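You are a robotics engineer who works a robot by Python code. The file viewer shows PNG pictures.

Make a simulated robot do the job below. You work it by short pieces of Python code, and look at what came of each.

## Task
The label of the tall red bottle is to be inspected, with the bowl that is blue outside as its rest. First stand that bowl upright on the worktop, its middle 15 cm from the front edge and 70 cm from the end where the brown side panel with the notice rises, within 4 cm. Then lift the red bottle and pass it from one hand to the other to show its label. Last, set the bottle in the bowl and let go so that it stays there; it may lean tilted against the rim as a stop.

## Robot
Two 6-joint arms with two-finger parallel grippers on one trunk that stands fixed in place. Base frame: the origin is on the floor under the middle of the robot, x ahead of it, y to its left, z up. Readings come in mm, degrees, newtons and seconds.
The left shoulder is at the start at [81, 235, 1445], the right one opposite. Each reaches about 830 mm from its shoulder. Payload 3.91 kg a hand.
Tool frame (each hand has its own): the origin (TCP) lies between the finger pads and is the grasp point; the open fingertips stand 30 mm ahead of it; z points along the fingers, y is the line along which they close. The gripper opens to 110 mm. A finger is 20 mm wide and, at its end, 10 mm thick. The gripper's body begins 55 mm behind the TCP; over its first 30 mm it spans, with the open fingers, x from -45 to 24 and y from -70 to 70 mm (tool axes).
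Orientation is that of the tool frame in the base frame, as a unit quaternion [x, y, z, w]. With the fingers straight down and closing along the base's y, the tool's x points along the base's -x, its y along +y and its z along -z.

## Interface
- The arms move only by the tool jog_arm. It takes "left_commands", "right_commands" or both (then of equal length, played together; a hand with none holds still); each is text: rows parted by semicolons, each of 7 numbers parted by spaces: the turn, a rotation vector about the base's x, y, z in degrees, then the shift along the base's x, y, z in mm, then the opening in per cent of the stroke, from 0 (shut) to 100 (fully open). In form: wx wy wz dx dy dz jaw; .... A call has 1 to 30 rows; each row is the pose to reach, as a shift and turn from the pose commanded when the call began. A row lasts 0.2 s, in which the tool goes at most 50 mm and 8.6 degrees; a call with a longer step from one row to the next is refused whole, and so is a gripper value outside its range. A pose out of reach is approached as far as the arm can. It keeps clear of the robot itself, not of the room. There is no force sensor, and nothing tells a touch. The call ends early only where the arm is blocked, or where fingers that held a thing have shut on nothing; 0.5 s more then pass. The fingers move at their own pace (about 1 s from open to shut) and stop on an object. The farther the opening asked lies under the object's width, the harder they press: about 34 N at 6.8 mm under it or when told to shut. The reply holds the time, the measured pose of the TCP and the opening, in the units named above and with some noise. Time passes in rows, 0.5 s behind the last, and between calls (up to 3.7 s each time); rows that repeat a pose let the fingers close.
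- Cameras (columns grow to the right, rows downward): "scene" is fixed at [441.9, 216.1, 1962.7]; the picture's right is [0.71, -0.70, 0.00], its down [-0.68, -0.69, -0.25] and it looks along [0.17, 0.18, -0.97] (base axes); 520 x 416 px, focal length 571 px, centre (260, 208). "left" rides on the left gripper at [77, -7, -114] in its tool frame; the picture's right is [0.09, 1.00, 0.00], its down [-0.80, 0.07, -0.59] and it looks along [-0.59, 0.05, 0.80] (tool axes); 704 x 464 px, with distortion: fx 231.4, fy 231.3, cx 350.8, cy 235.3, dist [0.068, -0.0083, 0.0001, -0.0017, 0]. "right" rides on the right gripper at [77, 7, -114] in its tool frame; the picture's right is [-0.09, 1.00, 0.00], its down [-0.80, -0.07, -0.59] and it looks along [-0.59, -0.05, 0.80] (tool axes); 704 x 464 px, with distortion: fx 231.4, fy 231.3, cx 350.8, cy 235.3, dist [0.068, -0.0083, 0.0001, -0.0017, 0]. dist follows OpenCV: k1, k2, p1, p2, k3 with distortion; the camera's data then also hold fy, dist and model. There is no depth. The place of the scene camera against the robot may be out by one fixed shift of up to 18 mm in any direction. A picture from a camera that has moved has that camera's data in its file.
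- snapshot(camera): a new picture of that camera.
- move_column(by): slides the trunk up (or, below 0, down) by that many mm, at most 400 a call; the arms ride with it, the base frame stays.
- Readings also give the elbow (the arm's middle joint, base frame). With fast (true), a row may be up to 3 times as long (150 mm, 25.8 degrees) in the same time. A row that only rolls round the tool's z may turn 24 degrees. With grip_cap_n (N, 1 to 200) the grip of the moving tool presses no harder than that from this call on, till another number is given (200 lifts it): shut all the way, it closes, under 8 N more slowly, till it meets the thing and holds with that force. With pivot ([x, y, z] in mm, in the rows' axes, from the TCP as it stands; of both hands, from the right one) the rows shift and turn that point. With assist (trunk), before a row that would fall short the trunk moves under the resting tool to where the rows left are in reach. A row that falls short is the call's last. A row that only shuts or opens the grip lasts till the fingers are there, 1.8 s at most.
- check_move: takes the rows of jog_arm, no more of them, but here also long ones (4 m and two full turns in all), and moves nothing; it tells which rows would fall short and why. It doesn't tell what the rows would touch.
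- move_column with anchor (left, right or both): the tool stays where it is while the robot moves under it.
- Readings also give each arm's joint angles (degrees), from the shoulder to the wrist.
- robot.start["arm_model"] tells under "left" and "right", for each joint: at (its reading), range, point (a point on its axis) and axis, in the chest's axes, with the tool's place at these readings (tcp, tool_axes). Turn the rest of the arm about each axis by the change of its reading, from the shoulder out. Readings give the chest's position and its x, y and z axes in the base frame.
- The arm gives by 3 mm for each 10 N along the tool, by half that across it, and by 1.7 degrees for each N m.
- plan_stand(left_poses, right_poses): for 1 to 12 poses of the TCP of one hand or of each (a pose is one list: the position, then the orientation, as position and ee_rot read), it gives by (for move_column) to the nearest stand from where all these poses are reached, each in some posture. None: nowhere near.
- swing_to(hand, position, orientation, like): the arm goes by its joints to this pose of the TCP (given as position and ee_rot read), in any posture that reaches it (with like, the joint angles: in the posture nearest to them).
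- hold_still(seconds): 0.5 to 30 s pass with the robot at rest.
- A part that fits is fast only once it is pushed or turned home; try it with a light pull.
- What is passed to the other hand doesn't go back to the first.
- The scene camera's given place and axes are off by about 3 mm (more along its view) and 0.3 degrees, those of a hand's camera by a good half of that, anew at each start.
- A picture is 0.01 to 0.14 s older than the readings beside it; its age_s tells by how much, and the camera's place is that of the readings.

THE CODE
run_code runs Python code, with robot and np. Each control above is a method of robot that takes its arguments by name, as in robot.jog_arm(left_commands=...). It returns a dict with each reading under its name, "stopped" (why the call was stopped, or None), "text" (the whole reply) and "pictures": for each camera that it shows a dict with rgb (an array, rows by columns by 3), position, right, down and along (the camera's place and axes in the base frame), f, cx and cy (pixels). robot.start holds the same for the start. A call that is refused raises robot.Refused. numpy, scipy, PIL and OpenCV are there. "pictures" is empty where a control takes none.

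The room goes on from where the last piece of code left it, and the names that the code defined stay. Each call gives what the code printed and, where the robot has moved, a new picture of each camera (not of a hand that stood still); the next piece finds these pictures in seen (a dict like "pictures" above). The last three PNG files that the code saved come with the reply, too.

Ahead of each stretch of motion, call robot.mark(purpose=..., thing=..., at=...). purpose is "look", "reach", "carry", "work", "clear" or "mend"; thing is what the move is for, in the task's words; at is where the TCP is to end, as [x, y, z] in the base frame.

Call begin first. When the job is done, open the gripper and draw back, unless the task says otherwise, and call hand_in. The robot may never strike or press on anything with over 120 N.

Request:
begin()

```text
The code runs in /workdir/runs/start0.
t: 0.0
left_position: [375.0, 469.0, 1223.2]
left_ee_rot: [0.0, 1.0, -0.001, -0.002]
left_opening: 110.1
left_joint angles: [1.7, 80.7, 0.0, 117.3, 82.3, -95.7, 27.4]
left_elbow: [104.0, 578.7, 1388.4]
right_position: [596.1, 70.8, 1193.9]
right_ee_rot: [0.0, 1.0, 0.0, 0.0]
right_opening: 110.0
right_joint angles: [60.7, -21.4, 0.0, 56.4, -4.7, -114.1, 28.8]
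right_elbow: [353.0, -65.9, 1284.3]
trunk travel left (down, up): [-940.0, 0.0]
chest position: [5.7, 4.5, 1445.3]
chest axes: [[1.0, 0.0, -0.0038], [0.0, 1.0, -0.0029], [0.0038, 0.0029, 1.0]]
at 0 s; pictures: scene, right, left
```

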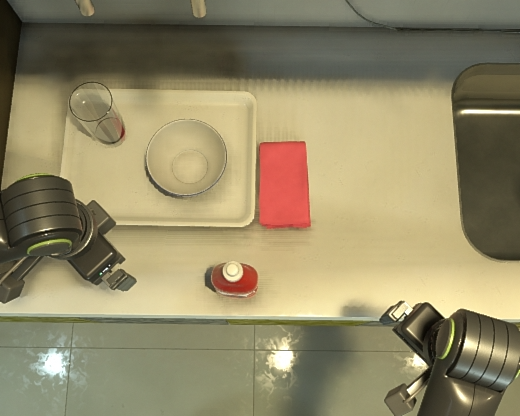

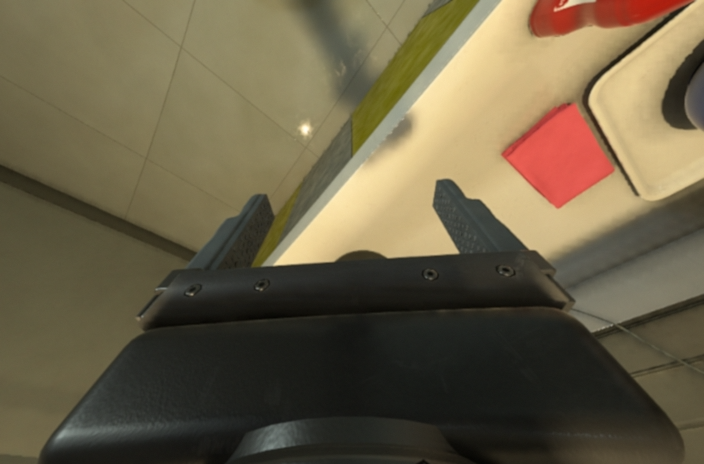

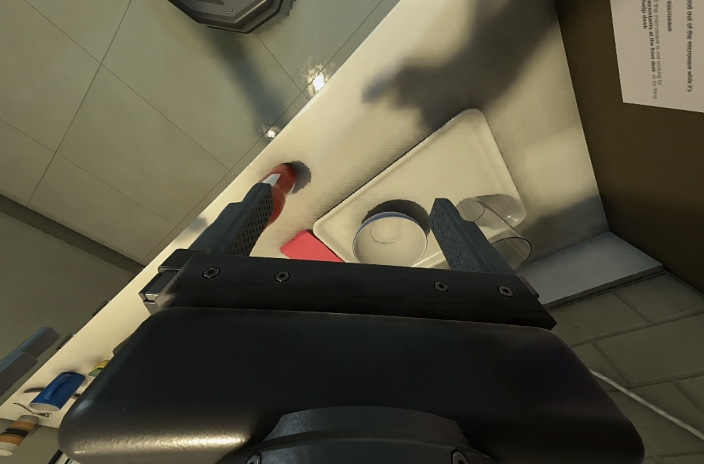

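```python
from PIL import Image
import json
s=robot.start
print(s.keys())
print(s['text'])
print(s['arm_model'])
for k,p in s['pictures'].items():
    print(k,{a:(b if a!='rgb' else b.shape) for a,b in p.items()})
    im=Image.fromarray(p['rgb'])
    im.resize((im.width*3,im.height*3) if k=='scene' else (im.width*2,im.height*2),Image.LANCZOS).save(f'{k}0.png')
```

```text
dict_keys(['stopped', 'text', 't', 'left_position', 'left_ee_rot', 'left_opening', 'left_joint angles', 'left_elbow', 'right_position', 'right_ee_rot', 'right_opening', 'right_joint angles', 'right_elbow', 'trunk travel left (down, up)', 'chest position', 'chest axes', 'pictures', 'arm_model'])
t: 0.0
left_position: [375.0, 469.0, 1223.2]
left_ee_rot: [0.0, 1.0, -0.001, -0.002]
left_opening: 110.1
left_joint angles: [1.7, 80.7, 0.0, 117.3, 82.3, -95.7, 27.4]
left_elbow: [104.0, 578.7, 1388.4]
right_position: [596.1, 70.8, 1193.9]
right_ee_rot: [0.0, 1.0, 0.0, 0.0]
right_opening: 110.0
right_joint angles: [60.7, -21.4, 0.0, 56.4, -4.7, -114.1, 28.8]
right_elbow: [353.0, -65.9, 1284.3]
trunk travel left (down, up): [-940.0, 0.0]
chest position: [5.7, 4.5, 1445.3]
chest axes: [[1.0, 0.0, -0.0038], [0.0, 1.0, -0.0029], [0.0038, 0.0029, 1.0]]
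{'left': {'at': [1.73, 80.65, 0.0, 117.29, 82.3, -95.69, 27.41], 'range': [[-66.0, 170.0], [-23.0, 147.0], [0.0, 0.0], [2.0, 144.0], [-164.0, 164.0], [-115.0, 115.0], [-172.0, 172.0]], 'point': [[74.5, 160.8, 0.9], [75.0, 230.8, 1.2], [76.4, 334.5, -15.6], [99.5, 576.2, -53.9], [190.8, 551.0, -47.0], [364.8, 460.4, -26.8], [365.1, 460.7, -81.8]], 'axis': [[0.0009, -0.9682, -0.2502], [0.9994, -0.0076, 0.033], [0.0, 0.0, 0.0], [0.0314, -0.1596, -0.9867], [-0.8823, 0.4593, -0.1024], [-0.4611, -0.8873, -0.007], [-0.0062, -0.0047, 1.0]], 'slides': [False, False, False, False, False, False, False], 'tcp': [365.9, 461.3, -216.8], 'tool_axes': [[-1.0, 0.0009, -0.0062], [0.0009, 1.0, 0.0047], [0.0062, 0.0047, -1.0]]}, 'right': {'at': [60.7, -21.37, 0.0, 56.42, -4.73, -114.09, 28.78], 'range': [[-66.0, 170.0], [-23.0, 147.0], [0.0, 0.0], [2.0, 144.0], [-164.0, 164.0], [-115.0, 115.0], [-172.0, 172.0]], 'point': [[74.5, -169.2, 0.0], [89.6, -237.0, 8.4], [164.2, -187.8, -46.7], [347.9, -68.8, -158.5], [428.4, -22.8, -138.1], [585.7, 63.4, -56.2], [586.1, 63.7, -111.2]], 'axis': [[-0.0009, -0.9696, 0.2446], [-0.4862, -0.2133, -0.8474], [0.0, 0.0, 0.0], [0.5091, -0.8573, -0.0763], [0.7979, 0.4369, 0.4154], [0.4808, -0.8768, -0.0013], [0.0063, 0.0049, -1.0]], 'slides': [False, False, False, False, False, False, False], 'tcp': [586.9, 64.3, -246.2], 'tool_axes': [[-1.0, 0.0007, -0.0063], [0.0007, 1.0, 0.005], [0.0063, 0.0049, -1.0]]}}
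scene {'position': array([ 441.9,  216.1, 1962.7]), 'right': array([ 0.7117, -0.7025,  0.    ]), 'down': array([-0.6805, -0.6894, -0.2482]), 'along': array([ 0.1744,  0.1767, -0.9687]), 'f': 571.2, 'cx': 260.0, 'cy': 208.0, 'age_s': 0.017, 'rgb': (416, 520, 3)}
right {'position': array([ 520.5,   78.1, 1307.5]), 'right': array([ 0.0888,  0.9961, -0.0017]), 'down': array([ 0.802 , -0.0705,  0.5932]), 'along': array([ 0.5907, -0.054 , -0.805 ]), 'f': 231.4, 'cx': 350.8, 'cy': 235.3, 'fy': 231.3, 'dist': array([ 0.068 , -0.0083,  0.0001, -0.0017,  0.    ]), 'model': 'radial', 'age_s': 0.028, 'rgb': (464, 704, 3)}
left {'position': array([ 297.7,  460.8, 1336.4]), 'right': array([-0.0866,  0.9962, -0.0012]), 'down': array([0.8014, 0.0704, 0.594 ]), 'along': array([ 0.5918,  0.0505, -0.8045]), 'f': 231.4, 'cx': 350.8, 'cy': 235.3, 'fy': 231.3, 'dist': array([ 0.068 , -0.0083,  0.0001, -0.0017,  0.    ]), 'model': 'radial', 'age_s': 0.045, 'rgb': (464, 704, 3)}
at 0 s; pictures: scene0.png, right0.png, left0.png
```

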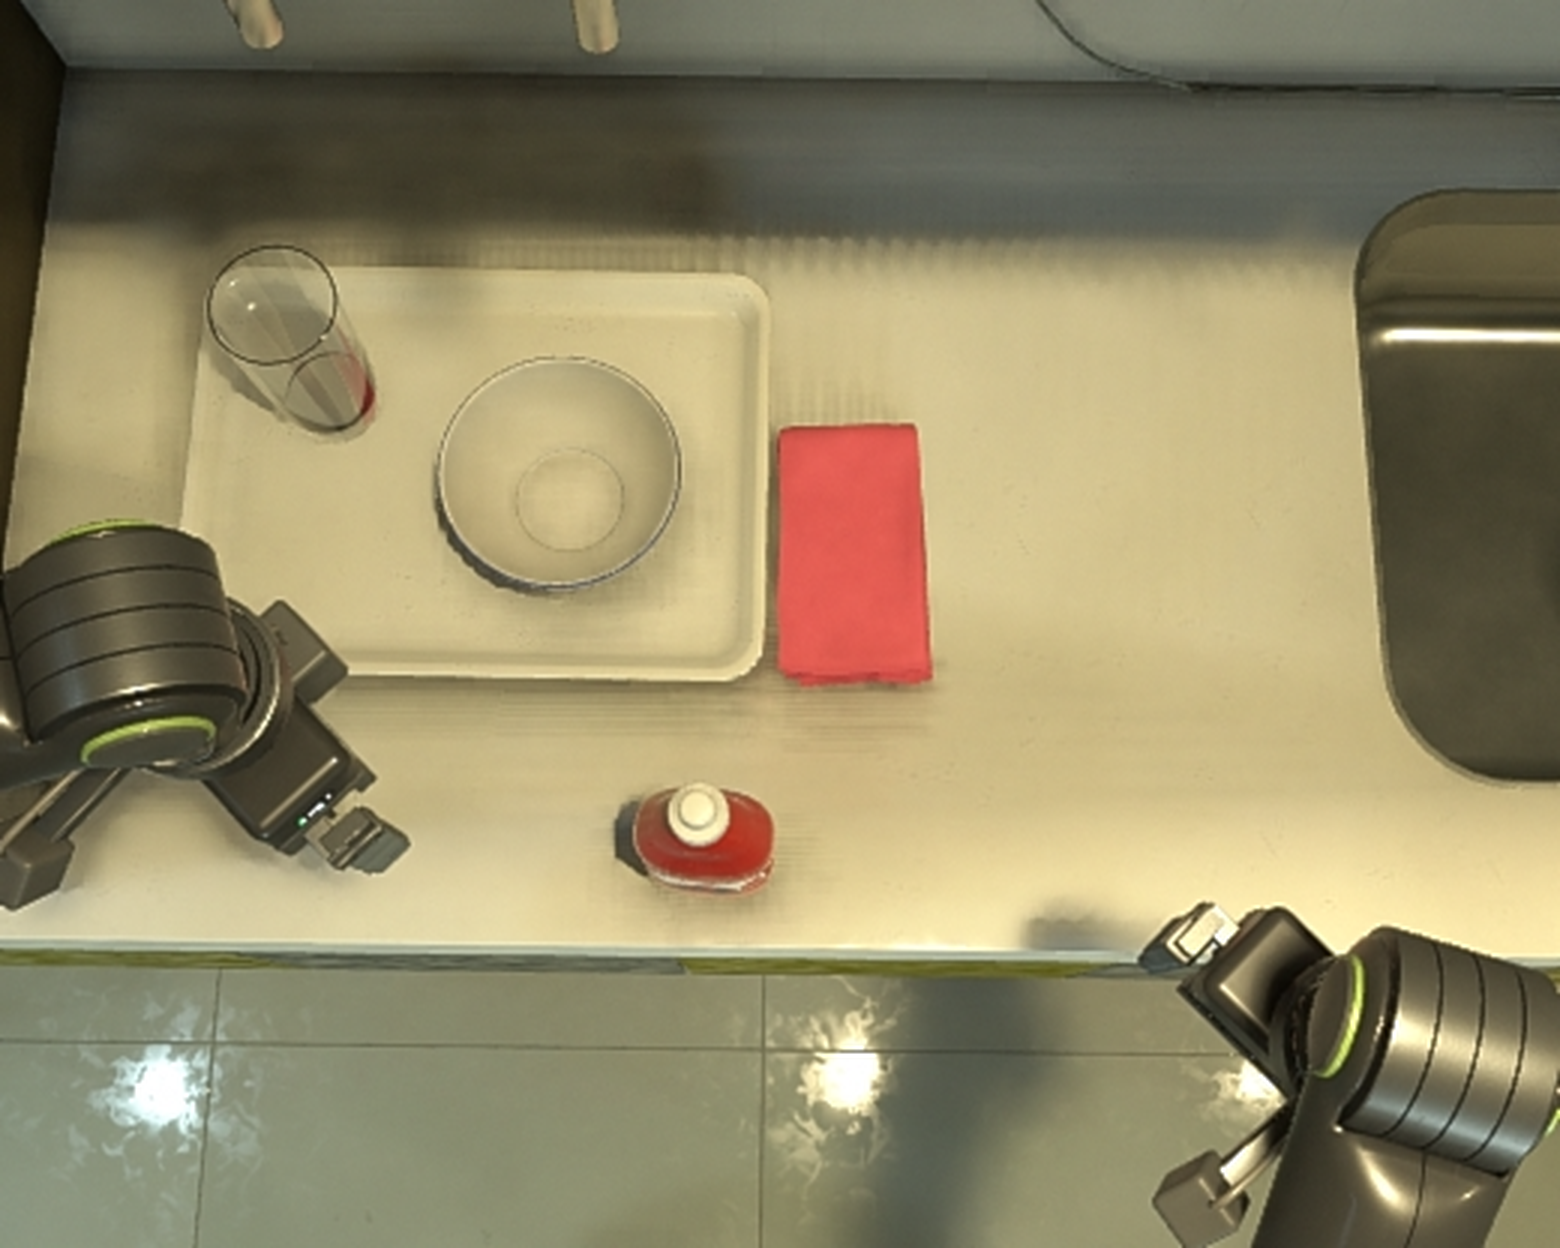

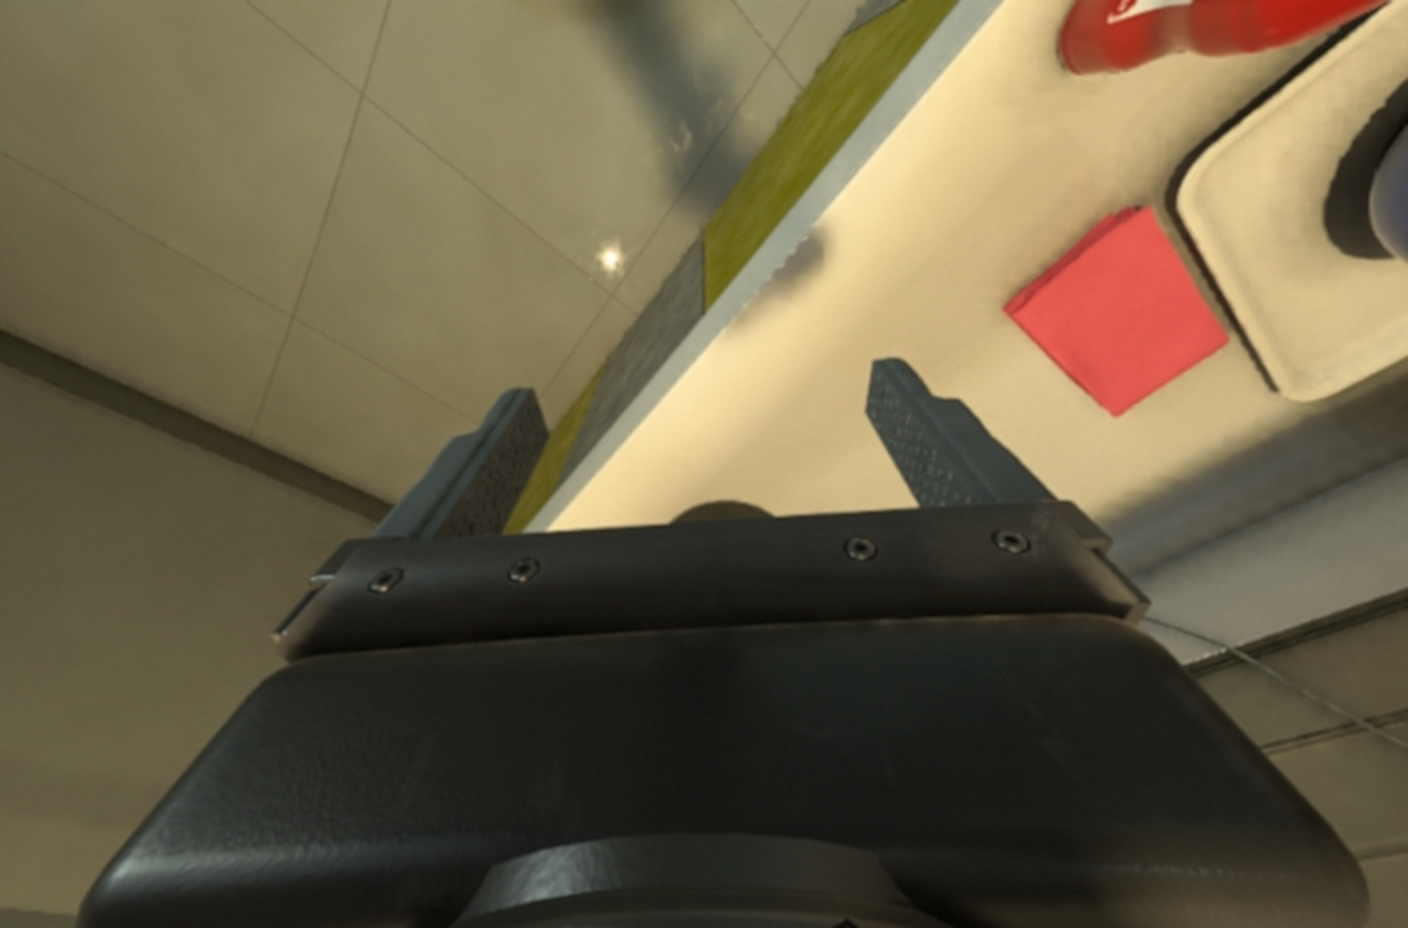

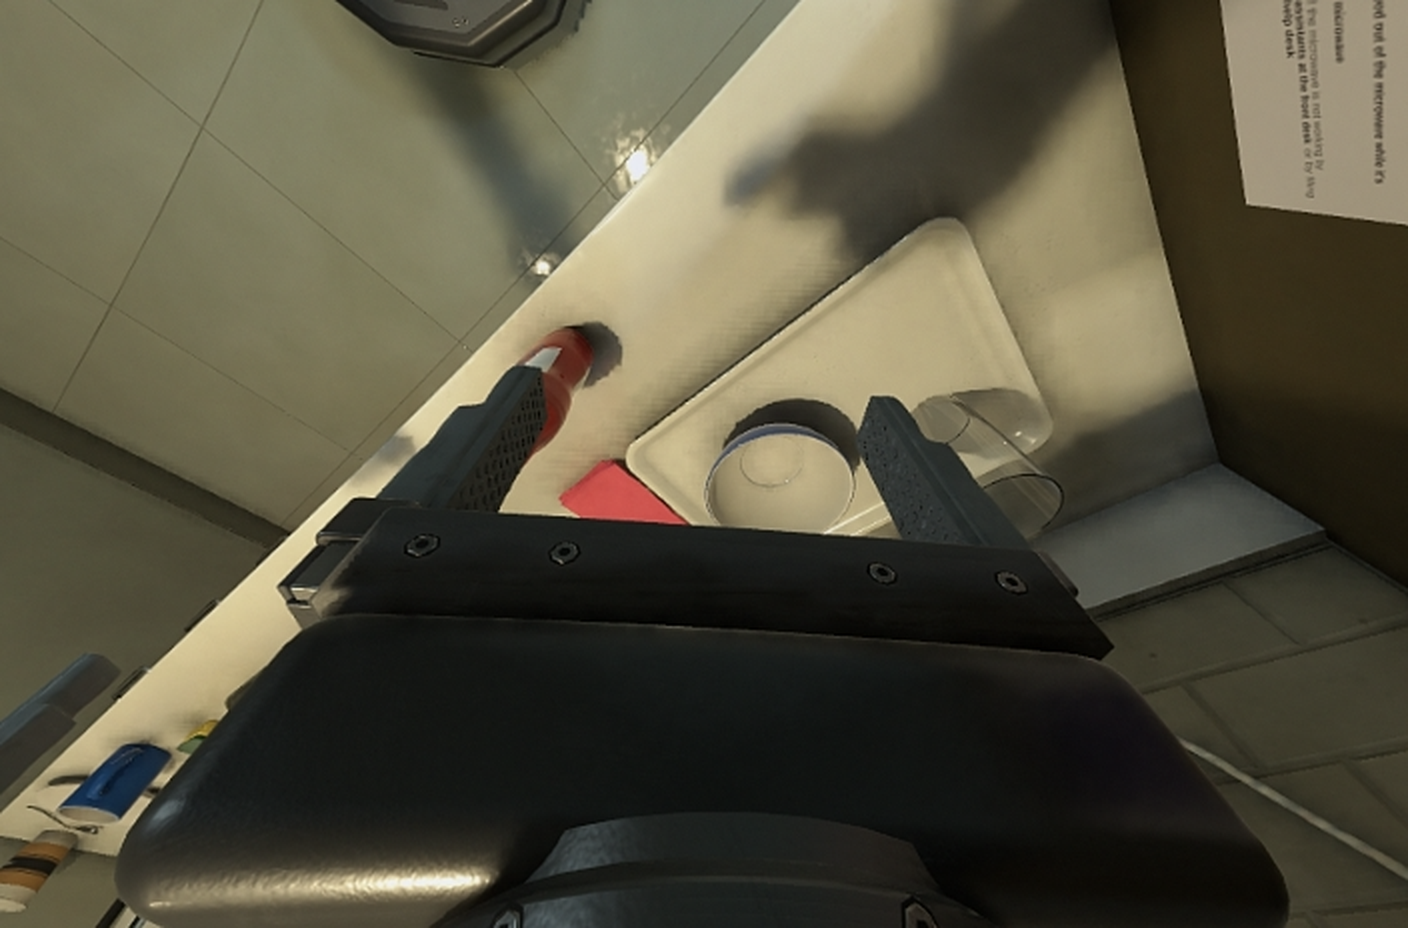

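```python
import cv2
from scipy.spatial.transform import Rotation as Rot
np.set_printoptions(precision=1,suppress=True,linewidth=160)
P0=dict(s['pictures'])
def ray(p,u,v):
    if 'dist' in p:
        K=np.array([[p['f'],0,p['cx']],[0,p['fy'],p['cy']],[0,0,1]])
        x,y=cv2.undistortPointsIter(np.array([[[u,v]]],float),K,np.array(p['dist']),None,None,(3,100,1e-9))[0,0]
    else:
        x=(u-p['cx'])/p['f'];y=(v-p['cy'])/p['f']
    d=np.array(p['along'])+x*np.array(p['right'])+y*np.array(p['down'])
    return np.array(p['position'],float),d/np.linalg.norm(d)
def proj(p,X):
    X=np.atleast_2d(X)-p['position']
    c=np.stack([X@p['right'],X@p['down'],X@p['along']],1)
    if 'dist' in p:
        K=np.array([[p['f'],0,p['cx']],[0,p['fy'],p['cy']],[0,0,1]])
        return cv2.projectPoints(c,np.zeros(3),np.zeros(3),K,np.array(p['dist']))[0][:,0]
    return np.stack([p['cx']+p['f']*c[:,0]/c[:,2],p['cy']+p['f']*c[:,1]/c[:,2]],1)
def onz(p,u,v,z):
    o,d=ray(p,u,v);return o+d*(z-o[2])/d[2]
def tri(*obs):
    A=np.zeros((3,3));b=np.zeros(3);R=[]
    for p,u,v in obs:
        o,d=ray(p,u,v);M=np.eye(3)-np.outer(d,d);A+=M;b+=M@o;R.append((o,M))
    X=np.linalg.solve(A,b)
    return X,[round(float(np.linalg.norm(M@(X-o))),1) for o,M in R]
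def crop(p,box,k,name,pts=None,grid=True):
    from PIL import ImageDraw
    im=Image.fromarray(p['rgb']).crop(box);im=im.resize((im.width*k,im.height*k),Image.BICUBIC)
    d=ImageDraw.Draw(im)
    if grid:
        for u in range((box[0]//10+1)*10,box[2],10):
            x=(u-box[0]+.5)*k;d.line([(x,0),(x,6)],fill='cyan')
            if u%20==0:d.text((x-8,8),str(u),fill='cyan')
        for v in range((box[1]//10+1)*10,box[3],10):
            y=(v-box[1]+.5)*k;d.line([(0,y),(6,y)],fill='cyan')
            if v%20==0:d.text((8,y-5),str(v),fill='cyan')
    if pts is not None:
        for u,v in pts:
            x=(u-box[0]+.5)*k;y=(v-box[1]+.5)*k;d.ellipse([x-1.2,y-1.2,x+1.2,y+1.2],fill='lime')
    im.save(name)
S,L,Rr=P0['scene'],P0['left'],P0['right']
def f(u,v,k): return (u+.5)/k-.5,(v+.5)/k-.5
print('cloth FR',tri((S,*f(931,681,3)),(Rr,*f(1004,308,2)),(L,*f(559,498,2))))
print('cloth BR',tri((S,*f(916,425,3)),(Rr,*f(1117,416,2))))
print('cloth BL',tri((S,*f(780,428,3)),(Rr,*f(1228,340,2))))
print('cloth FL',tri((S,*f(781,674,3)),(Rr,*f(1150,207,2)),(L,*f(612,461,2))))
print('cloth FR hands',tri((Rr,*f(1004,308,2)),(L,*f(559,498,2))))
print('cloth FL hands',tri((Rr,*f(1150,207,2)),(L,*f(612,461,2))))
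print('corner',tri((S,*f(65,68,3)),(L,*f(1220,463,2))))
crop(S,(130,100,330,330),6,'a.png')
crop(L,(230,140,550,290),5,'b.png')
crop(Rr,(480,0,704,220),6,'c.png')
```

```text
cloth FR (array([672.5, 318.5, 902.3]), [2.9, 2.6, 0.7])
cloth BR (array([784.1, 442.9, 913.3]), [4.0, 4.0])
cloth BL (array([721. , 504.9, 906.8]), [4.2, 4.2])
cloth FL (array([605.1, 386.3, 915.6]), [3.5, 2.4, 2.4])
cloth FR hands (array([670.5, 319.5, 903.5]), [0.8, 0.8])
cloth FL hands (array([602.9, 387.1, 916.6]), [1.4, 1.4])
corner (array([ 558.6, 1047.7,  900.6]), [1.3, 1.3])
at 0 s; pictures: a.png, b.png, c.png
```

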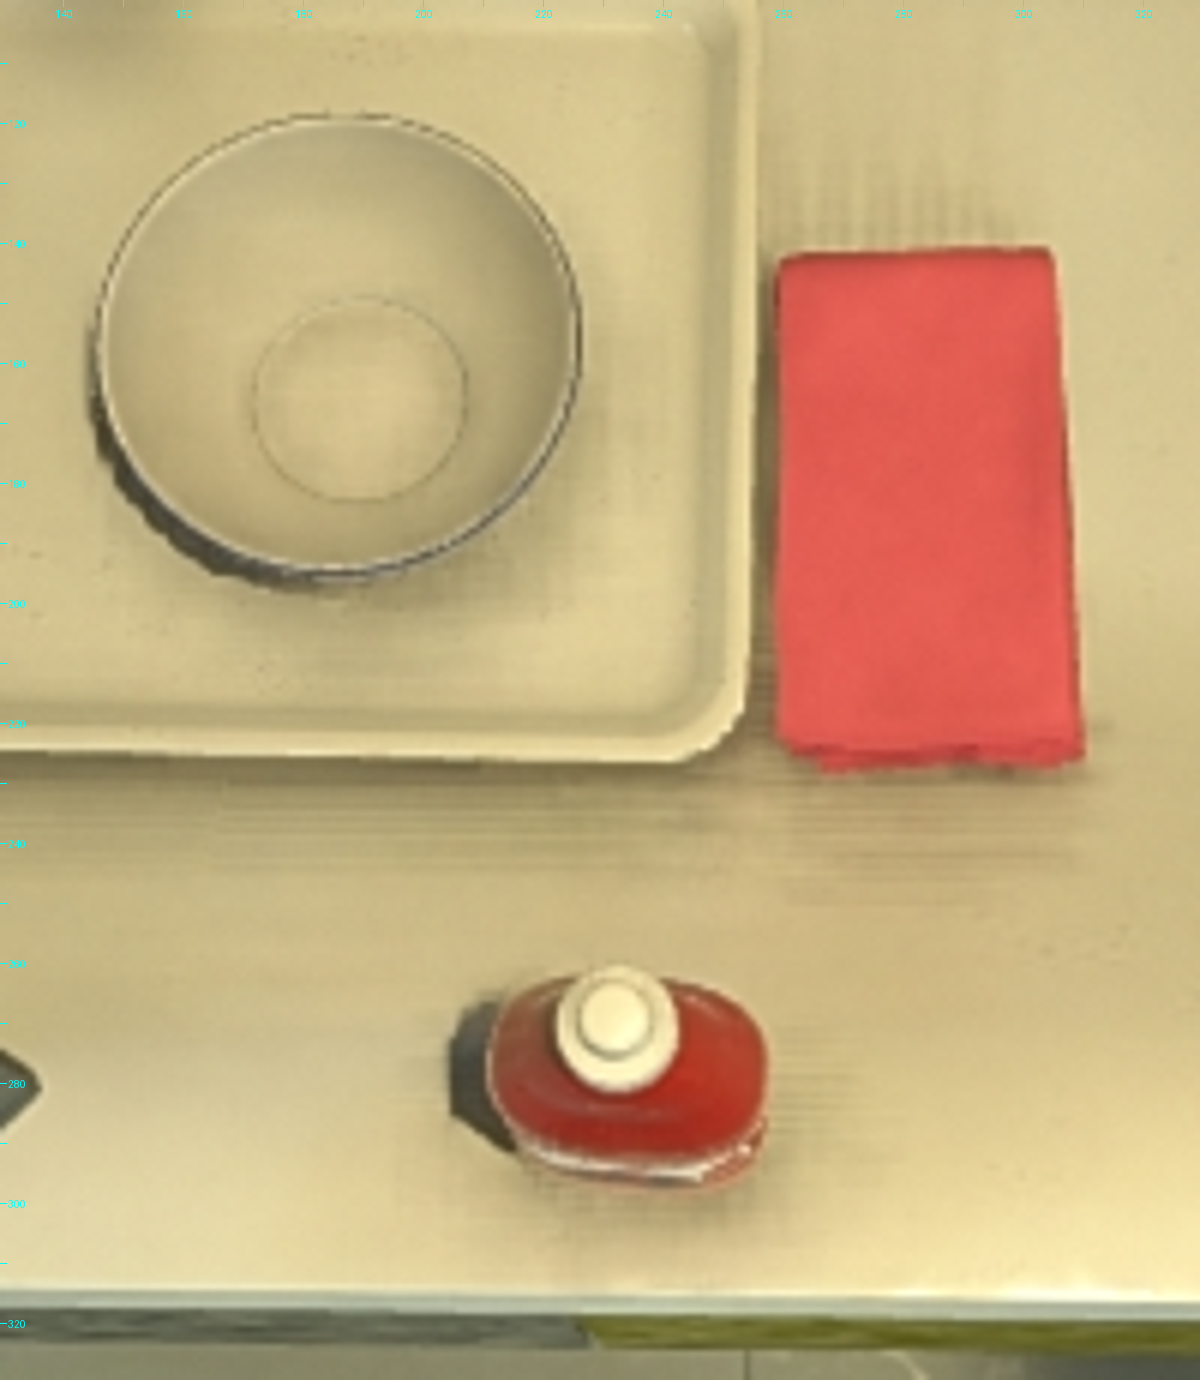

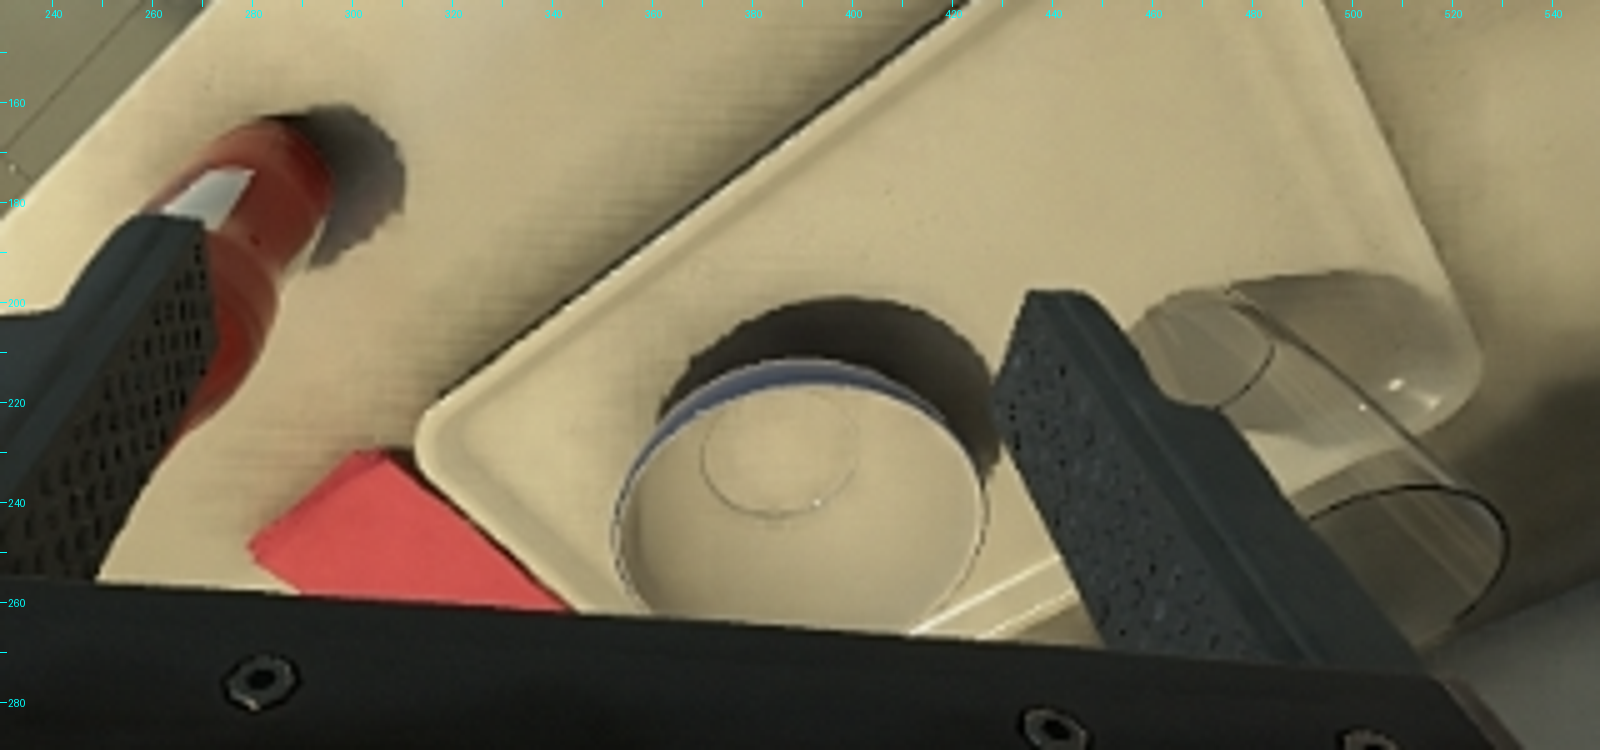

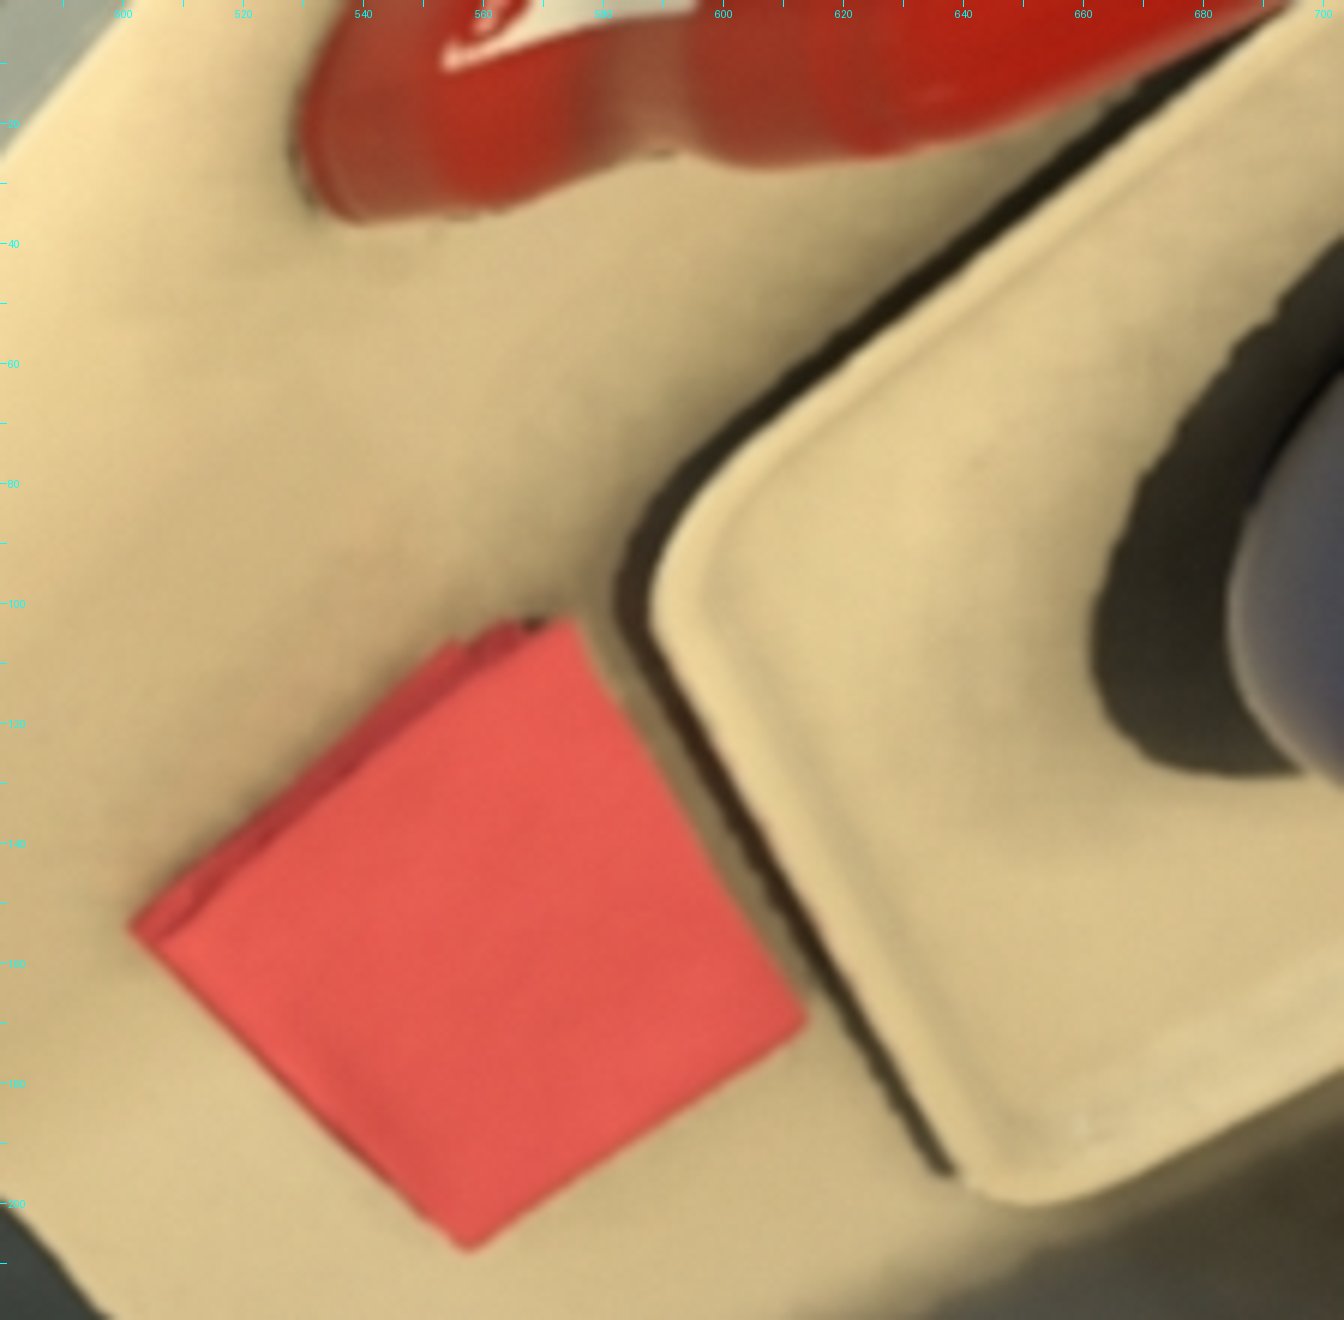

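```python
for z in (895,900,905):
    print('z',z)
    A=[onz(L,*f(u,v,2),z) for u,v in [(798,1),(590,236),(480,350),(350,482)]]
    B=[onz(Rr,*f(u,v,2),z) for u,v in [(1003,1),(860,170),(700,355),(550,530)]]
    C=[onz(S,*f(u,v,3),z) for u,v in [(2,937),(500,942),(1000,949)]]
    for X in A+B+C: print(X, round((X[0]+X[1])/2**.5,1))
    A=[onz(L,*f(u,v,2),z) for u,v in [(1109,1),(1160,245),(1219,462)]]
    C=[onz(S,*f(u,v,3),z) for u,v in [(65,68),(37,280),(3,555)]]
    for X in A+C: print(' side',X, round((X[0]-X[1])/2**.5,1))
```

```text
z 895
[234.9 518.4 895. ] 532.7
[383.3 372.3 895. ] 534.3
[494.7 259.7 895. ] 533.5
[673.9  82.  895. ] 534.5
[485.4 264.8 895. ] 530.5
[560.3 190.3 895. ] 530.8
[689.2  60.5 895. ] 530.1
[ 895.3 -140.7  895. ] 533.6
[154.4 606.3 895. ] 537.9
[370.1 389.1 895. ] 536.8
[585.6 170.4 895. ] 534.6
 side [222.8 718.5 895. ] -350.5
 side [355.6 848.9 895. ] -348.8
 side [ 560.1 1054.6  895. ] -349.7
 side [ 560.  1050.9  895. ] -347.1
 side [444.7 937.2 895. ] -348.3
 side [307.2 799.5 895. ] -348.1
z 900
[235.6 517.8 900. ] 532.7
[382.3 373.3 900. ] 534.3
[492.5 262.  900. ] 533.5
[669.6  86.3 900. ] 534.5
[485.9 262.6 900. ] 529.2
[559.8 188.9 900. ] 529.4
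[687.2  60.7 900. ] 528.8
[ 890.8 -138.1  900. ] 532.2
[155.7 604.5 900. ] 537.5
[370.5 388.3 900. ] 536.5
[584.9 170.7 900. ] 534.3
 side [223.7 715.6 900. ] -347.9
 side [354.9 844.5 900. ] -346.2
 side [ 557.1 1047.9  900. ] -347.0
 side [ 559.4 1047.   900. ] -344.7
 side [444.7 933.8 900. ] -345.9
 side [307.8 796.8 900. ] -345.8
z 905
[236.3 517.1 905. ] 532.7
[381.3 374.3 905. ] 534.3
[490.3 264.3 905. ] 533.5
[665.4  90.6 905. ] 534.5
[486.3 260.3 905. ] 527.9
[559.3 187.6 905. ] 528.1
[685.1  60.9 905. ] 527.5
[ 886.2 -135.4  905. ] 530.9
[157.1 602.6 905. ] 537.2
[370.8 387.4 905. ] 536.2
[584.3 170.9 905. ] 534.0
 side [224.5 712.7 905. ] -345.2
 side [354.3 840.1 905. ] -343.5
 side [ 554.2 1041.2  905. ] -344.4
 side [ 558.9 1043.1  905. ] -342.4
 side [444.7 930.5 905. ] -343.5
 side [308.5 794.1 905. ] -343.4
at 0 s; pictures: none, as the robot has not moved
```

```python
from scipy.optimize import least_squares
ea=np.array([1,-1,0])/2**.5; en=np.array([1,1,0])/2**.5; ez=np.array([0,0,1.])
def W(a,n,z): return a*ea+n*en+z*ez
def AN(X): return np.array([X@ea,X@en,X[2]])
def g(box,k,pts): return [(box[0]+(x)/k-.5,box[1]+(y)/k-.5) for x,y in pts]
rimS=g((130,100),6,[(340,114),(581,340),(340,575),(98,350),(170,177),(510,182),(514,502),(168,508)])
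rimL=g((230,140),5,[(800,386),(986,510),(619,545),(680,428),(935,425),(940,610),(640,605)])
botS=g((130,100),6,[(360,296),(467,400),(360,501),(253,400)])
botL=g((230,140),5,[(702,455),(775,516),(857,440),(735,505),(830,495),(715,420)])
def fitc(obs,x0):
    def res(x):
        r=[]
        for p,pts in obs:
            for u,v in pts:
                X=onz(p,u,v,x[2]); r.append(np.hypot(X[0]-x[0],X[1]-x[1])-x[3])
        return r
    o=least_squares(res,x0);return o.x,np.array(o.fun)
print(fitc([(S,rimS),(L,rimL)],[580,550,970,70]))
print(fitc([(S,botS),(L,botL)],[580,550,910,30]))
for z in (1050,1100,1120,1150,1180):
    c=onz(S,232,268.8,z);print(z,c,AN(c), 'capD',np.linalg.norm(onz(S,222.2,270.5,z)-onz(S,242.8,270.5,z)))
for z in (900,950,1000,1030):
    print(z,[AN(onz(S,u,v,z)) for u,v in [(210.7,277),(257.7,277),(238,297),(235,261.5)]])
print('L',[AN(onz(L,u,v,905)) for u,v in g((230,140),5,[(268,120),(300,130),(330,180),(235,132)])])
print('R',[AN(onz(Rr,u,v,905)) for u,v in g((480,0),6,[(338,2),(300,130),(350,222)])])
```

```text
(array([593.4, 564.8, 967. ,  74.5]), array([-0.7,  0.5,  1.3, -1.3,  0.6, -1.4,  2. , -0.9, -0.1,  1.4, -1.3,  0.1, -0.9,  1.5, -0.8]))
(array([594.1, 565.3, 905.2,  35.1]), array([ 0.5, -0.6, -0.6,  0. ,  0.3,  0.8, -0.1, -0.5, -0.5,  0.7]))
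1050 [ 503.4  342.4 1050. ] [ 113.8  598.1 1050. ] capD 33.05329765218476
1100 [ 500.1  335.5 1100. ] [ 116.3  590.8 1100. ] capD 31.24255492992197
1120 [ 498.7  332.8 1120. ] [ 117.3  587.9 1120. ] capD 30.518257841016812
1150 [ 496.7  328.6 1150. ] [ 118.9  583.6 1150. ] capD 29.431812207659217
1180 [ 494.7  324.4 1180. ] [ 120.4  579.2 1180. ] capD 28.345366574301504
900 [array([ 66.9, 604.3, 900. ]), array([154.5, 604.9, 900. ]), array([118.4, 567.7, 900. ]), array([111.7, 633.7, 900. ])]
950 [array([ 71.3, 597.8, 950. ]), array([154.7, 598.3, 950. ]), array([120.3, 562.9, 950. ]), array([113.9, 625.8, 950. ])]
1000 [array([  75.6,  591.3, 1000. ]), array([ 154.9,  591.8, 1000. ]), array([ 122.2,  558.1, 1000. ]), array([ 116.2,  617.9, 1000. ])]
1030 [array([  78.2,  587.3, 1030. ]), array([ 155.1,  587.8, 1030. ]), array([ 123.4,  555.2, 1030. ]), array([ 117.5,  613.1, 1030. ])]
L [array([ 79.4, 571.2, 905. ]), array([ 73.2, 581.1, 905. ]), array([ 79.3, 601.3, 905. ]), array([ 92.5, 566.3, 905. ])]
R [array([134.9, 559.3, 905. ]), array([147.5, 571.9, 905. ]), array([147.4, 594.2, 905. ])]
at 0 s; pictures: none, as the robot has not moved
```

```python
AM=s['arm_model']
CH0=np.array(s['chest position']);CA=np.array(s['chest axes']).T
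def fk(side,q,dz=0):
    m=AM[side];R=np.eye(3);t=np.zeros(3);pts=[]
    for i in range(7):
        p=np.array(m['point'][i]);pts.append(R@p+t)
        ax=np.array(m['axis'][i])
        if np.linalg.norm(ax)<.5: continue
        Ri=cv2.Rodrigues(ax/np.linalg.norm(ax)*np.radians(q[i]-m['at'][i]))[0]
        t=R@(p-Ri@p)+t;R=R@Ri
    tcp=R@np.array(m['tcp'])+t;T=R@np.array(m['tool_axes']).T
    c=CH0+[0,0,dz]
    return CA@tcp+c,CA@T,np.array(pts)@CA.T+c
for sd in('left','right'):
    print(fk(sd,s[sd+'_joint angles']))
IDX=[0,1,3,4,5,6]
def ik(side,pos,Rm,dz,q0):
    m=AM[side];lo=np.array([m['range'][i][0] for i in IDX]);hi=np.array([m['range'][i][1] for i in IDX])
    def full(x): q=np.zeros(7);q[IDX]=x;return q
    def res(x):
        p,T,_=fk(side,full(x),dz)
        return np.r_[p-pos,200*Rot.from_matrix(T@Rm.T).as_rotvec()]
    o=least_squares(res,np.clip(np.array(q0,float)[IDX],lo+.01,hi-.01),bounds=(lo,hi),xtol=1e-5,ftol=1e-5,max_nfev=40)
    return full(o.x),np.linalg.norm(o.fun)
def toolR(az,pitch,roll=0):
    # fingers point at azimuth az, pitch below the horizontal; roll 0: tool x (camera) up/outward
    a,p=np.radians([az,pitch])
    z=np.array([np.cos(a)*np.cos(p),np.sin(a)*np.cos(p),-np.sin(p)])
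    x=np.array([np.cos(a)*np.sin(p),np.sin(a)*np.sin(p),np.cos(p)])
    return np.stack([x,np.cross(z,x),z],1)@Rot.from_euler('z',roll,degrees=True).as_matrix()
goal=W(353,683.5,900);print(goal)
for dz in(-200,-300,-350,-400):
  for az in (35,45,55):
    for pitch in (0,15,25):
        q,e=ik('right',goal+[0,0,125],toolR(az,pitch),dz,[70,-15,0,40,0,-20,170])
        q2,e2=ik('right',goal+[0,0,125],toolR(az,pitch),dz,[70,-15,0,40,0,-20,-170])
        q3,e3=ik('right',goal+[0,0,125],toolR(az,pitch,180),dz,[70,-15,0,40,0,-20,0])
        print(dz,az,pitch,q,round(e,1),q2[4:],round(e2,1),q3[4:],round(e3,1))
```

```text
(array([ 370.6,  465.4, 1225.8]), array([[-1.,  0.,  0.],
       [ 0.,  1.,  0.],
       [-0.,  0., -1.]]), array([[  80.2,  165.3, 1445.5],
       [  80.7,  235.3, 1445.5],
       [  82. ,  339. , 1428.5],
       [ 104.9,  580.6, 1389.6],
       [ 196.2,  555.4, 1396.2],
       [ 370.3,  464.8, 1415.8],
       [ 370.4,  465. , 1360.8]]))
(array([ 591.4,   68.4, 1196.6]), array([[-1.,  0.,  0.],
       [ 0.,  1.,  0.],
       [-0.,  0., -1.]]), array([[  80.2, -164.7, 1445.5],
       [  95.3, -232.5, 1454. ],
       [ 169.7, -183.4, 1398.5],
       [ 352.9,  -64.6, 1285.7],
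       [ 433.5,  -18.5, 1305.6],
       [ 591.1,   68. , 1386.6],
       [ 591.2,   68.2, 1331.6]]))
[732.9 233.7 900. ]
-200 35 0 [ 67.8 -23.    0.   11.5 164.  -14.8  14. ] 14.2 [  -7.1   19.6 -172. ] 12.7 [ 164.   -14.8 -166. ] 14.3
-200 35 15 [ 78.3 -23.    0.    2.  116.1  -1.9  68.6] 13.6 [ -62.9    1.9 -112.4] 13.5 [ 115.5   -1.9 -110.8] 13.7
-200 35 25 [ 73.2 -23.    0.   17.5   9.5 -20.7 172. ] 12.9 [  -0.   -12.6 -172. ] 15.2 [ 10.7 -12.7  -3.5] 9.7
-200 45 0 [ 70.3 -21.7   0.    7.  145.8 -20.2  33. ] 3.1 [ -34.3   20.2 -147. ] 3.1 [ 145.8  -20.2 -147.1] 3.0
-200 45 15 [ 66.4 -22.1   0.   23.6  43.5 -16.2 132.7] 0.0 [-82.   11.4 -96. ] 6.0 [ 43.4 -16.3 -47.2] 0.0
-200 45 25 [ 71.7 -21.8   0.   20.4  25.7 -24.8 152.9] 0.0 [  -3.   -10.2 -172. ] 40.7 [ 25.6 -24.8 -27.1] 0.0
-200 55 0 [ 70.8 -19.1   0.    7.  124.2 -27.6  54. ] 11.6 [ -55.9   27.6 -125.9] 11.6 [ 124.1  -27.6 -125.9] 11.5
-200 55 15 [ 75.5 -18.8   0.    7.   86.  -23.1  92.6] 2.5 [-94.1  23.1 -87.4] 2.5 [ 86.  -23.1 -87.4] 2.4
-200 55 25 [ 78.8 -18.9   0.    7.   58.9 -26.4 120. ] 4.1 [  -7.6   -5.9 -172. ] 72.3 [ 58.9 -26.4 -60. ] 4.0
-300 35 0 [ 65.5 -23.    0.   35.1  35.6  -9.  142.1] 20.8 [-144.4    9.   -38. ] 20.8 [ 35.6  -9.  -37.9] 20.9
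-300 35 15 [ 68.9 -23.    0.   39.3   7.6 -29.8 172. ] 16.4 [  -3.   -24.8 -172. ] 25.7 [  6.1 -29.7  -5.8] 16.1
-300 35 25 [ 71.4 -22.7   0.   39.9   7.4 -40.6 172. ] 19.4 [  -0.9  -37.8 -172. ] 16.0 [  2.5 -40.4   0.7] 7.9
-300 45 0 [ 63.1 -22.7   0.   39.4  51.  -16.  126.2] 0.0 [-129.1   16.1  -53.7] 0.0 [ 50.9 -16.  -53.7] 0.0
-300 45 15 [ 67.7 -22.1   0.   41.1  20.9 -32.1 157.9] 0.0 [   1.9   -7.5 -172. ] 44.8 [ 20.9 -32.1 -22. ] 0.0
-300 45 25 [ 73.8 -21.2   0.   36.5  16.9 -41.3 164.8] 0.0 [   1.3  -33.2 -172. ] 42.8 [ 16.9 -41.4 -15.2] 0.0
-300 55 0 [ 67.2 -19.    0.   32.4  77.8 -25.2 103.4] 0.0 [-102.2   25.2  -76.6] 0.0 [ 77.7 -25.2 -76.5] 0.0
-300 55 15 [ 71.2 -18.6   0.   34.7  44.3 -35.2 137.1] 0.0 [  -0.5   -4.6 -172. ] 73.5 [ 44.3 -35.2 -42.8] 0.0
-300 55 25 [ 77.4 -17.9   0.   29.3  36.5 -42.2 146.2] 0.0 [   3.7  -21.7 -172. ] 74.9 [ 36.5 -42.2 -33.7] 0.0
-350 35 0 [ 67.6 -23.    0.   42.   15.1 -16.7 164. ] 19.0 [  -5.8  -10.1 -172. ] 27.7 [ 15.1 -16.7 -16. ] 19.1
-350 35 15 [ 70.2 -23.    0.   46.    7.2 -36.3 172. ] 16.9 [  -2.4  -34.6 -172. ] 19.4 [  3.  -36.5  -1. ] 10.7
-350 35 25 [ 76.1 -21.2   0.   41.1  10.4 -45.5 172. ] 24.4 [  -1.   -45.6 -172. ] 9.0 [  0.8 -46.5   3.9] 0.7
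-350 45 0 [ 65.8 -22.4   0.   44.8  35.2 -21.  144.3] 0.0 [  -3.8   -3.2 -172. ] 43.8 [ 35.1 -21.  -35.6] 0.0
-350 45 15 [ 71.7 -21.3   0.   44.2  18.8 -37.6 163.2] 0.0 [   0.1  -32.4 -172. ] 43.3 [ 18.8 -37.6 -16.7] 0.0
-350 45 25 [ 78.3 -20.1   0.   38.3  17.3 -46.4 168. ] 0.0 [   1.5  -43.8 -172. ] 40.4 [ 17.3 -46.4 -12. ] 0.0
-350 55 0 [ 69.1 -18.7   0.   38.8  63.4 -27.5 120.7] 0.0 [-116.6   27.5  -59.3] 0.0 [ 63.3 -27.5 -59.2] 0.0
-350 55 15 [ 74.7 -17.8   0.   38.3  40.2 -39.7 144.8] 0.0 [   2.5  -30.6 -172. ] 74.4 [ 40.2 -39.7 -35.1] 0.0
-350 55 25 [ 81.4 -16.9   0.   31.7  35.3 -46.7 151.2] 0.0 [   3.8  -42.5 -172. ] 73.3 [ 35.3 -46.7 -28.8] 0.0
-400 35 0 [ 70.4 -23.    0.   47.    8.2 -23.2 172. ] 13.9 [  -4.5  -20.6 -172. ] 21.1 [  6.  -23.4  -5.2] 13.5
-400 35 15 [ 74.8 -21.5   0.   47.5   9.7 -40.7 172. ] 22.6 [  -2.3  -41.4 -172. ] 9.0 [  0.  -41.9   3.7] 1.9
-400 35 25 [ 83.2 -18.9   0.   38.1  14.9 -48.4 172. ] 29.4 [   1.5  -50.4 -172. ] 5.4 [  3.3 -50.6   5.5] 0.0
-400 45 0 [ 69.9 -21.6   0.   47.5  27.7 -25.6 155. ] 0.0 [  -1.4  -18.  -172. ] 40.8 [ 27.6 -25.6 -24.9] 0.0
-400 45 15 [ 76.9 -20.    0.   44.9  18.7 -42.  167.4] 0.0 [   0.8  -40.  -172. ] 38.6 [ 18.7 -42.  -12.6] 0.0
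-400 45 25 [ 84.  -18.5   0.   37.5  19.1 -50.  170.6] 0.0 [   4.9  -49.2 -172. ] 37.8 [ 19.  -50.   -9.4] 0.0
-400 55 0 [ 72.8 -17.8   0.   41.9  55.1 -30.2 132.6] 0.0 [   1.4  -16.2 -172. ] 70.7 [ 55.  -30.2 -47.4] 0.0
-400 55 15 [ 79.5 -16.5   0.   39.1  38.9 -43.1 150.2] 0.0 [   4.1  -39.8 -172. ] 70.5 [ 38.9 -43.1 -29.7] 0.0
-400 55 25 [ 87.  -15.4   0.   30.7  36.4 -49.7 154.4] 0.0 [   7.7  -49.4 -172. ] 70.6 [ 36.4 -49.7 -25.6] 0.0
at 0 s; pictures: none, as the robot has not moved
```

```python
bowl=np.array([593.4,564.8,967.]); bot=W(115,585,900)
def rimR(phi,tilt):
    # grasp on the rim at azimuth phi from the centre; tool y points inward
    r=np.array([np.cos(np.radians(phi)),np.sin(np.radians(phi)),0]);t=np.radians(tilt)
    z=-np.cos(t)*ez-np.sin(t)*r; y=-np.cos(t)*r+np.sin(t)*ez
    return np.stack([np.cross(y,z),y,z],1),r
def segd(A,B,C,D,n=40):
    t=np.linspace(0,1,n)[:,None];P=A+t*(B-A);Q=C+t*(D-C)
    return np.linalg.norm(P[:,None]-Q[None],axis=2).min()
def botclear(pts):
    return min(min(segd(pts[i],pts[j],bot,bot+[0,0,230])-15,segd(pts[i],pts[j],bot,bot+[0,0,150])-40) for i,j in((1,3),(3,5)))
Rg,r=rimR(-135,15)
for dz in (-60,-100,-150,-220):
    q=s['left_joint angles'];print('dz',dz)
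    G0=bowl+72*r;G1=goal+[0,0,65]+72*r
    for X in [G0+[0,0,90],G0]+[G0+(G1-G0)*t+[0,0,100] for t in(.2,.4,.5,.6,.8,1)]+[G1]:
        q,e=ik('left',X,Rg,dz,q);_,_,pts=fk('left',q,dz)
        print(X,q,round(e,1),'elbow',pts[3],'clear',round(botclear(pts)))
```

```text
dz -60
[ 542.5  513.9 1057. ] [ 23.5  43.9   0.   82.8  32.5 -96.9 -46.5] 0.0 elbow [ 226.7  469.5 1166.9] clear 164
[542.5 513.9 967. ] [ 20.9  37.3   0.   72.4  26.2 -84.6 -50.5] 0.0 elbow [ 220.1  440.1 1135.6] clear 130
[ 570.4  447.7 1066.6] [  28.7   34.9    0.    85.    23.7 -103.5  -44.3] 0.0 elbow [ 263.4  422.5 1148.7] clear 114
[ 598.3  381.4 1066.2] [  33.5   24.9    0.    83.3   13.9 -106.4  -43.6] 0.0 elbow [ 296.3  365.4 1137. ] clear 71
[ 612.2  348.3 1066. ] [  35.9   20.2    0.    81.4    9.2 -106.8  -43.2] 0.0 elbow [ 310.9  336.  1135.8] clear 63
[ 626.2  315.2 1065.8] [  38.5   15.7    0.    78.7    4.9 -106.6  -42.6] 0.0 elbow [ 324.4  307.1 1137.8] clear 68
[ 654.1  249.  1065.4] [  44.     7.6    0.    70.7   -2.1 -104.2  -40.2] 0.0 elbow [ 348.3  253.  1151.5] clear 104
[ 682.   182.8 1065. ] [ 51.    1.1   0.   58.7  -6.6 -99.3 -35.8] 0.0 elbow [ 370.9  205.4 1179.1] clear 150
[682.  182.8 965. ] [ 49.   -0.1   0.   42.8  -7.8 -81.6 -33.2] 0.0 elbow [ 362.2  200.9 1168.8] clear 142
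dz -100
[ 542.5  513.9 1057. ] [  25.6   46.9    0.    85.9   35.6 -101.7  -44.9] 0.0 elbow [ 233.4  481.1 1144.5] clear 163
[542.5 513.9 967. ] [ 21.6  40.2   0.   77.7  28.9 -90.3 -48.7] 0.0 elbow [ 221.4  453.5 1107.9] clear 131
[ 570.4  447.7 1066.6] [  31.4   37.3    0.    87.8   26.4 -108.8  -43. ] 0.0 elbow [ 274.   432.4 1125.1] clear 110
[ 598.3  381.4 1066.2] [  36.3   26.8    0.    86.2   16.  -112.1  -42.8] 0.0 elbow [ 308.9  373.1 1112.2] clear 62
[ 612.2  348.3 1066. ] [  38.8   21.8    0.    84.3   11.  -112.6  -42.7] 0.0 elbow [ 323.9  342.6 1110.5] clear 50
[ 626.2  315.2 1065.8] [  41.3   17.1    0.    81.7    6.4 -112.4  -42.3] 0.0 elbow [ 337.3  312.5 1112.1] clear 54
[ 654.1  249.  1065.4] [  46.7    8.7    0.    73.9   -1.1 -109.9  -40.4] 0.0 elbow [ 359.9  256.1 1124.8] clear 93
[ 682.   182.8 1065. ] [  53.3    1.9    0.    62.3   -5.8 -105.   -36.4] 0.0 elbow [ 379.9  207.  1151. ] clear 140
[682.  182.8 965. ] [ 49.    0.3   0.   50.6  -7.5 -89.4 -34.5] 0.0 elbow [ 362.5  203.  1128.9] clear 135
dz -150
[ 542.5  513.9 1057. ] [  29.2   50.4    0.    88.4   39.5 -107.4  -43.2] 0.0 elbow [ 244.1  493.2 1118.9] clear 162
[542.5 513.9 967. ] [ 23.5  43.9   0.   82.8  32.5 -96.9 -46.5] 0.0 elbow [ 226.7  469.5 1076.9] clear 132
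[ 570.4  447.7 1066.6] [  35.4   40.1    0.    90.1   29.7 -114.9  -41.6] 0.0 elbow [ 289.3  442.9 1098.9] clear 106
[ 598.3  381.4 1066.2] [  39.3   30.     0.    88.9   20.3 -115.   -41.5] 12.4 elbow [ 320.1  387.3 1082.3] clear 52
[ 612.2  348.3 1066. ] [  41.7   24.6    0.    86.9   14.7 -115.   -41.7] 15.0 elbow [ 335.9  355.  1079. ] clear 32
[ 626.2  315.2 1065.8] [  44.4   19.3    0.    84.     9.2 -115.   -41.9] 14.8 elbow [ 350.7  321.8 1080.2] clear 34
[ 654.1  249.  1065.4] [  50.5   10.1    0.    76.2    0.4 -115.   -40.5] 5.8 elbow [ 375.5  260.1 1095. ] clear 81
[ 682.   182.8 1065. ] [  57.     3.     0.    65.1   -4.6 -111.5  -36.9] 0.0 elbow [ 393.3  209.  1121. ] clear 130
[682.  182.8 965. ] [ 50.5   0.9   0.   57.6  -6.8 -97.7 -35.7] 0.0 elbow [ 369.   205.  1086.7] clear 120
dz -220
[ 542.5  513.9 1057. ] [  35.8   54.5    0.    89.7   44.  -114.9  -42. ] 0.0 elbow [ 262.9  504.2 1085.8] clear 160
[542.5 513.9 967. ] [  27.7   49.     0.    87.6   38.  -105.2  -43.8] 0.0 elbow [ 239.6  488.7 1038.8] clear 132
[ 570.4  447.7 1066.6] [  38.8   47.     0.    93.1   39.8 -115.   -38.3] 23.4 elbow [ 291.4  471.1 1065.8] clear 115
[ 598.3  381.4 1066.2] [  42.9   36.2    0.    91.9   30.2 -115.   -38.3] 39.5 elbow [ 327.7  416.1 1044.9] clear 55
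[ 612.2  348.3 1066. ] [  45.6   30.     0.    89.5   23.3 -115.   -39.3] 44.0 elbow [ 347.5  380.3 1039.4] clear 21
[ 626.2  315.2 1065.8] [  48.8   23.5    0.    85.8   15.6 -115.   -40.5] 45.3 elbow [ 366.5  340.8 1039.4] clear 4
[ 654.1  249.  1065.4] [  56.1   12.6    0.    75.7    3.1 -115.   -40.5] 37.0 elbow [ 396.1  267.1 1057.2] clear 61
[ 682.   182.8 1065. ] [  63.8    4.9    0.    63.8   -2.5 -115.   -37. ] 16.3 elbow [ 414.3  211.  1090.2] clear 110
[682.  182.8 965. ] [  54.6    2.3    0.    63.6   -5.4 -107.7  -36.6] 0.0 elbow [ 385.   207.8 1038.3] clear 107
at 0 s; pictures: none, as the robot has not moved
```

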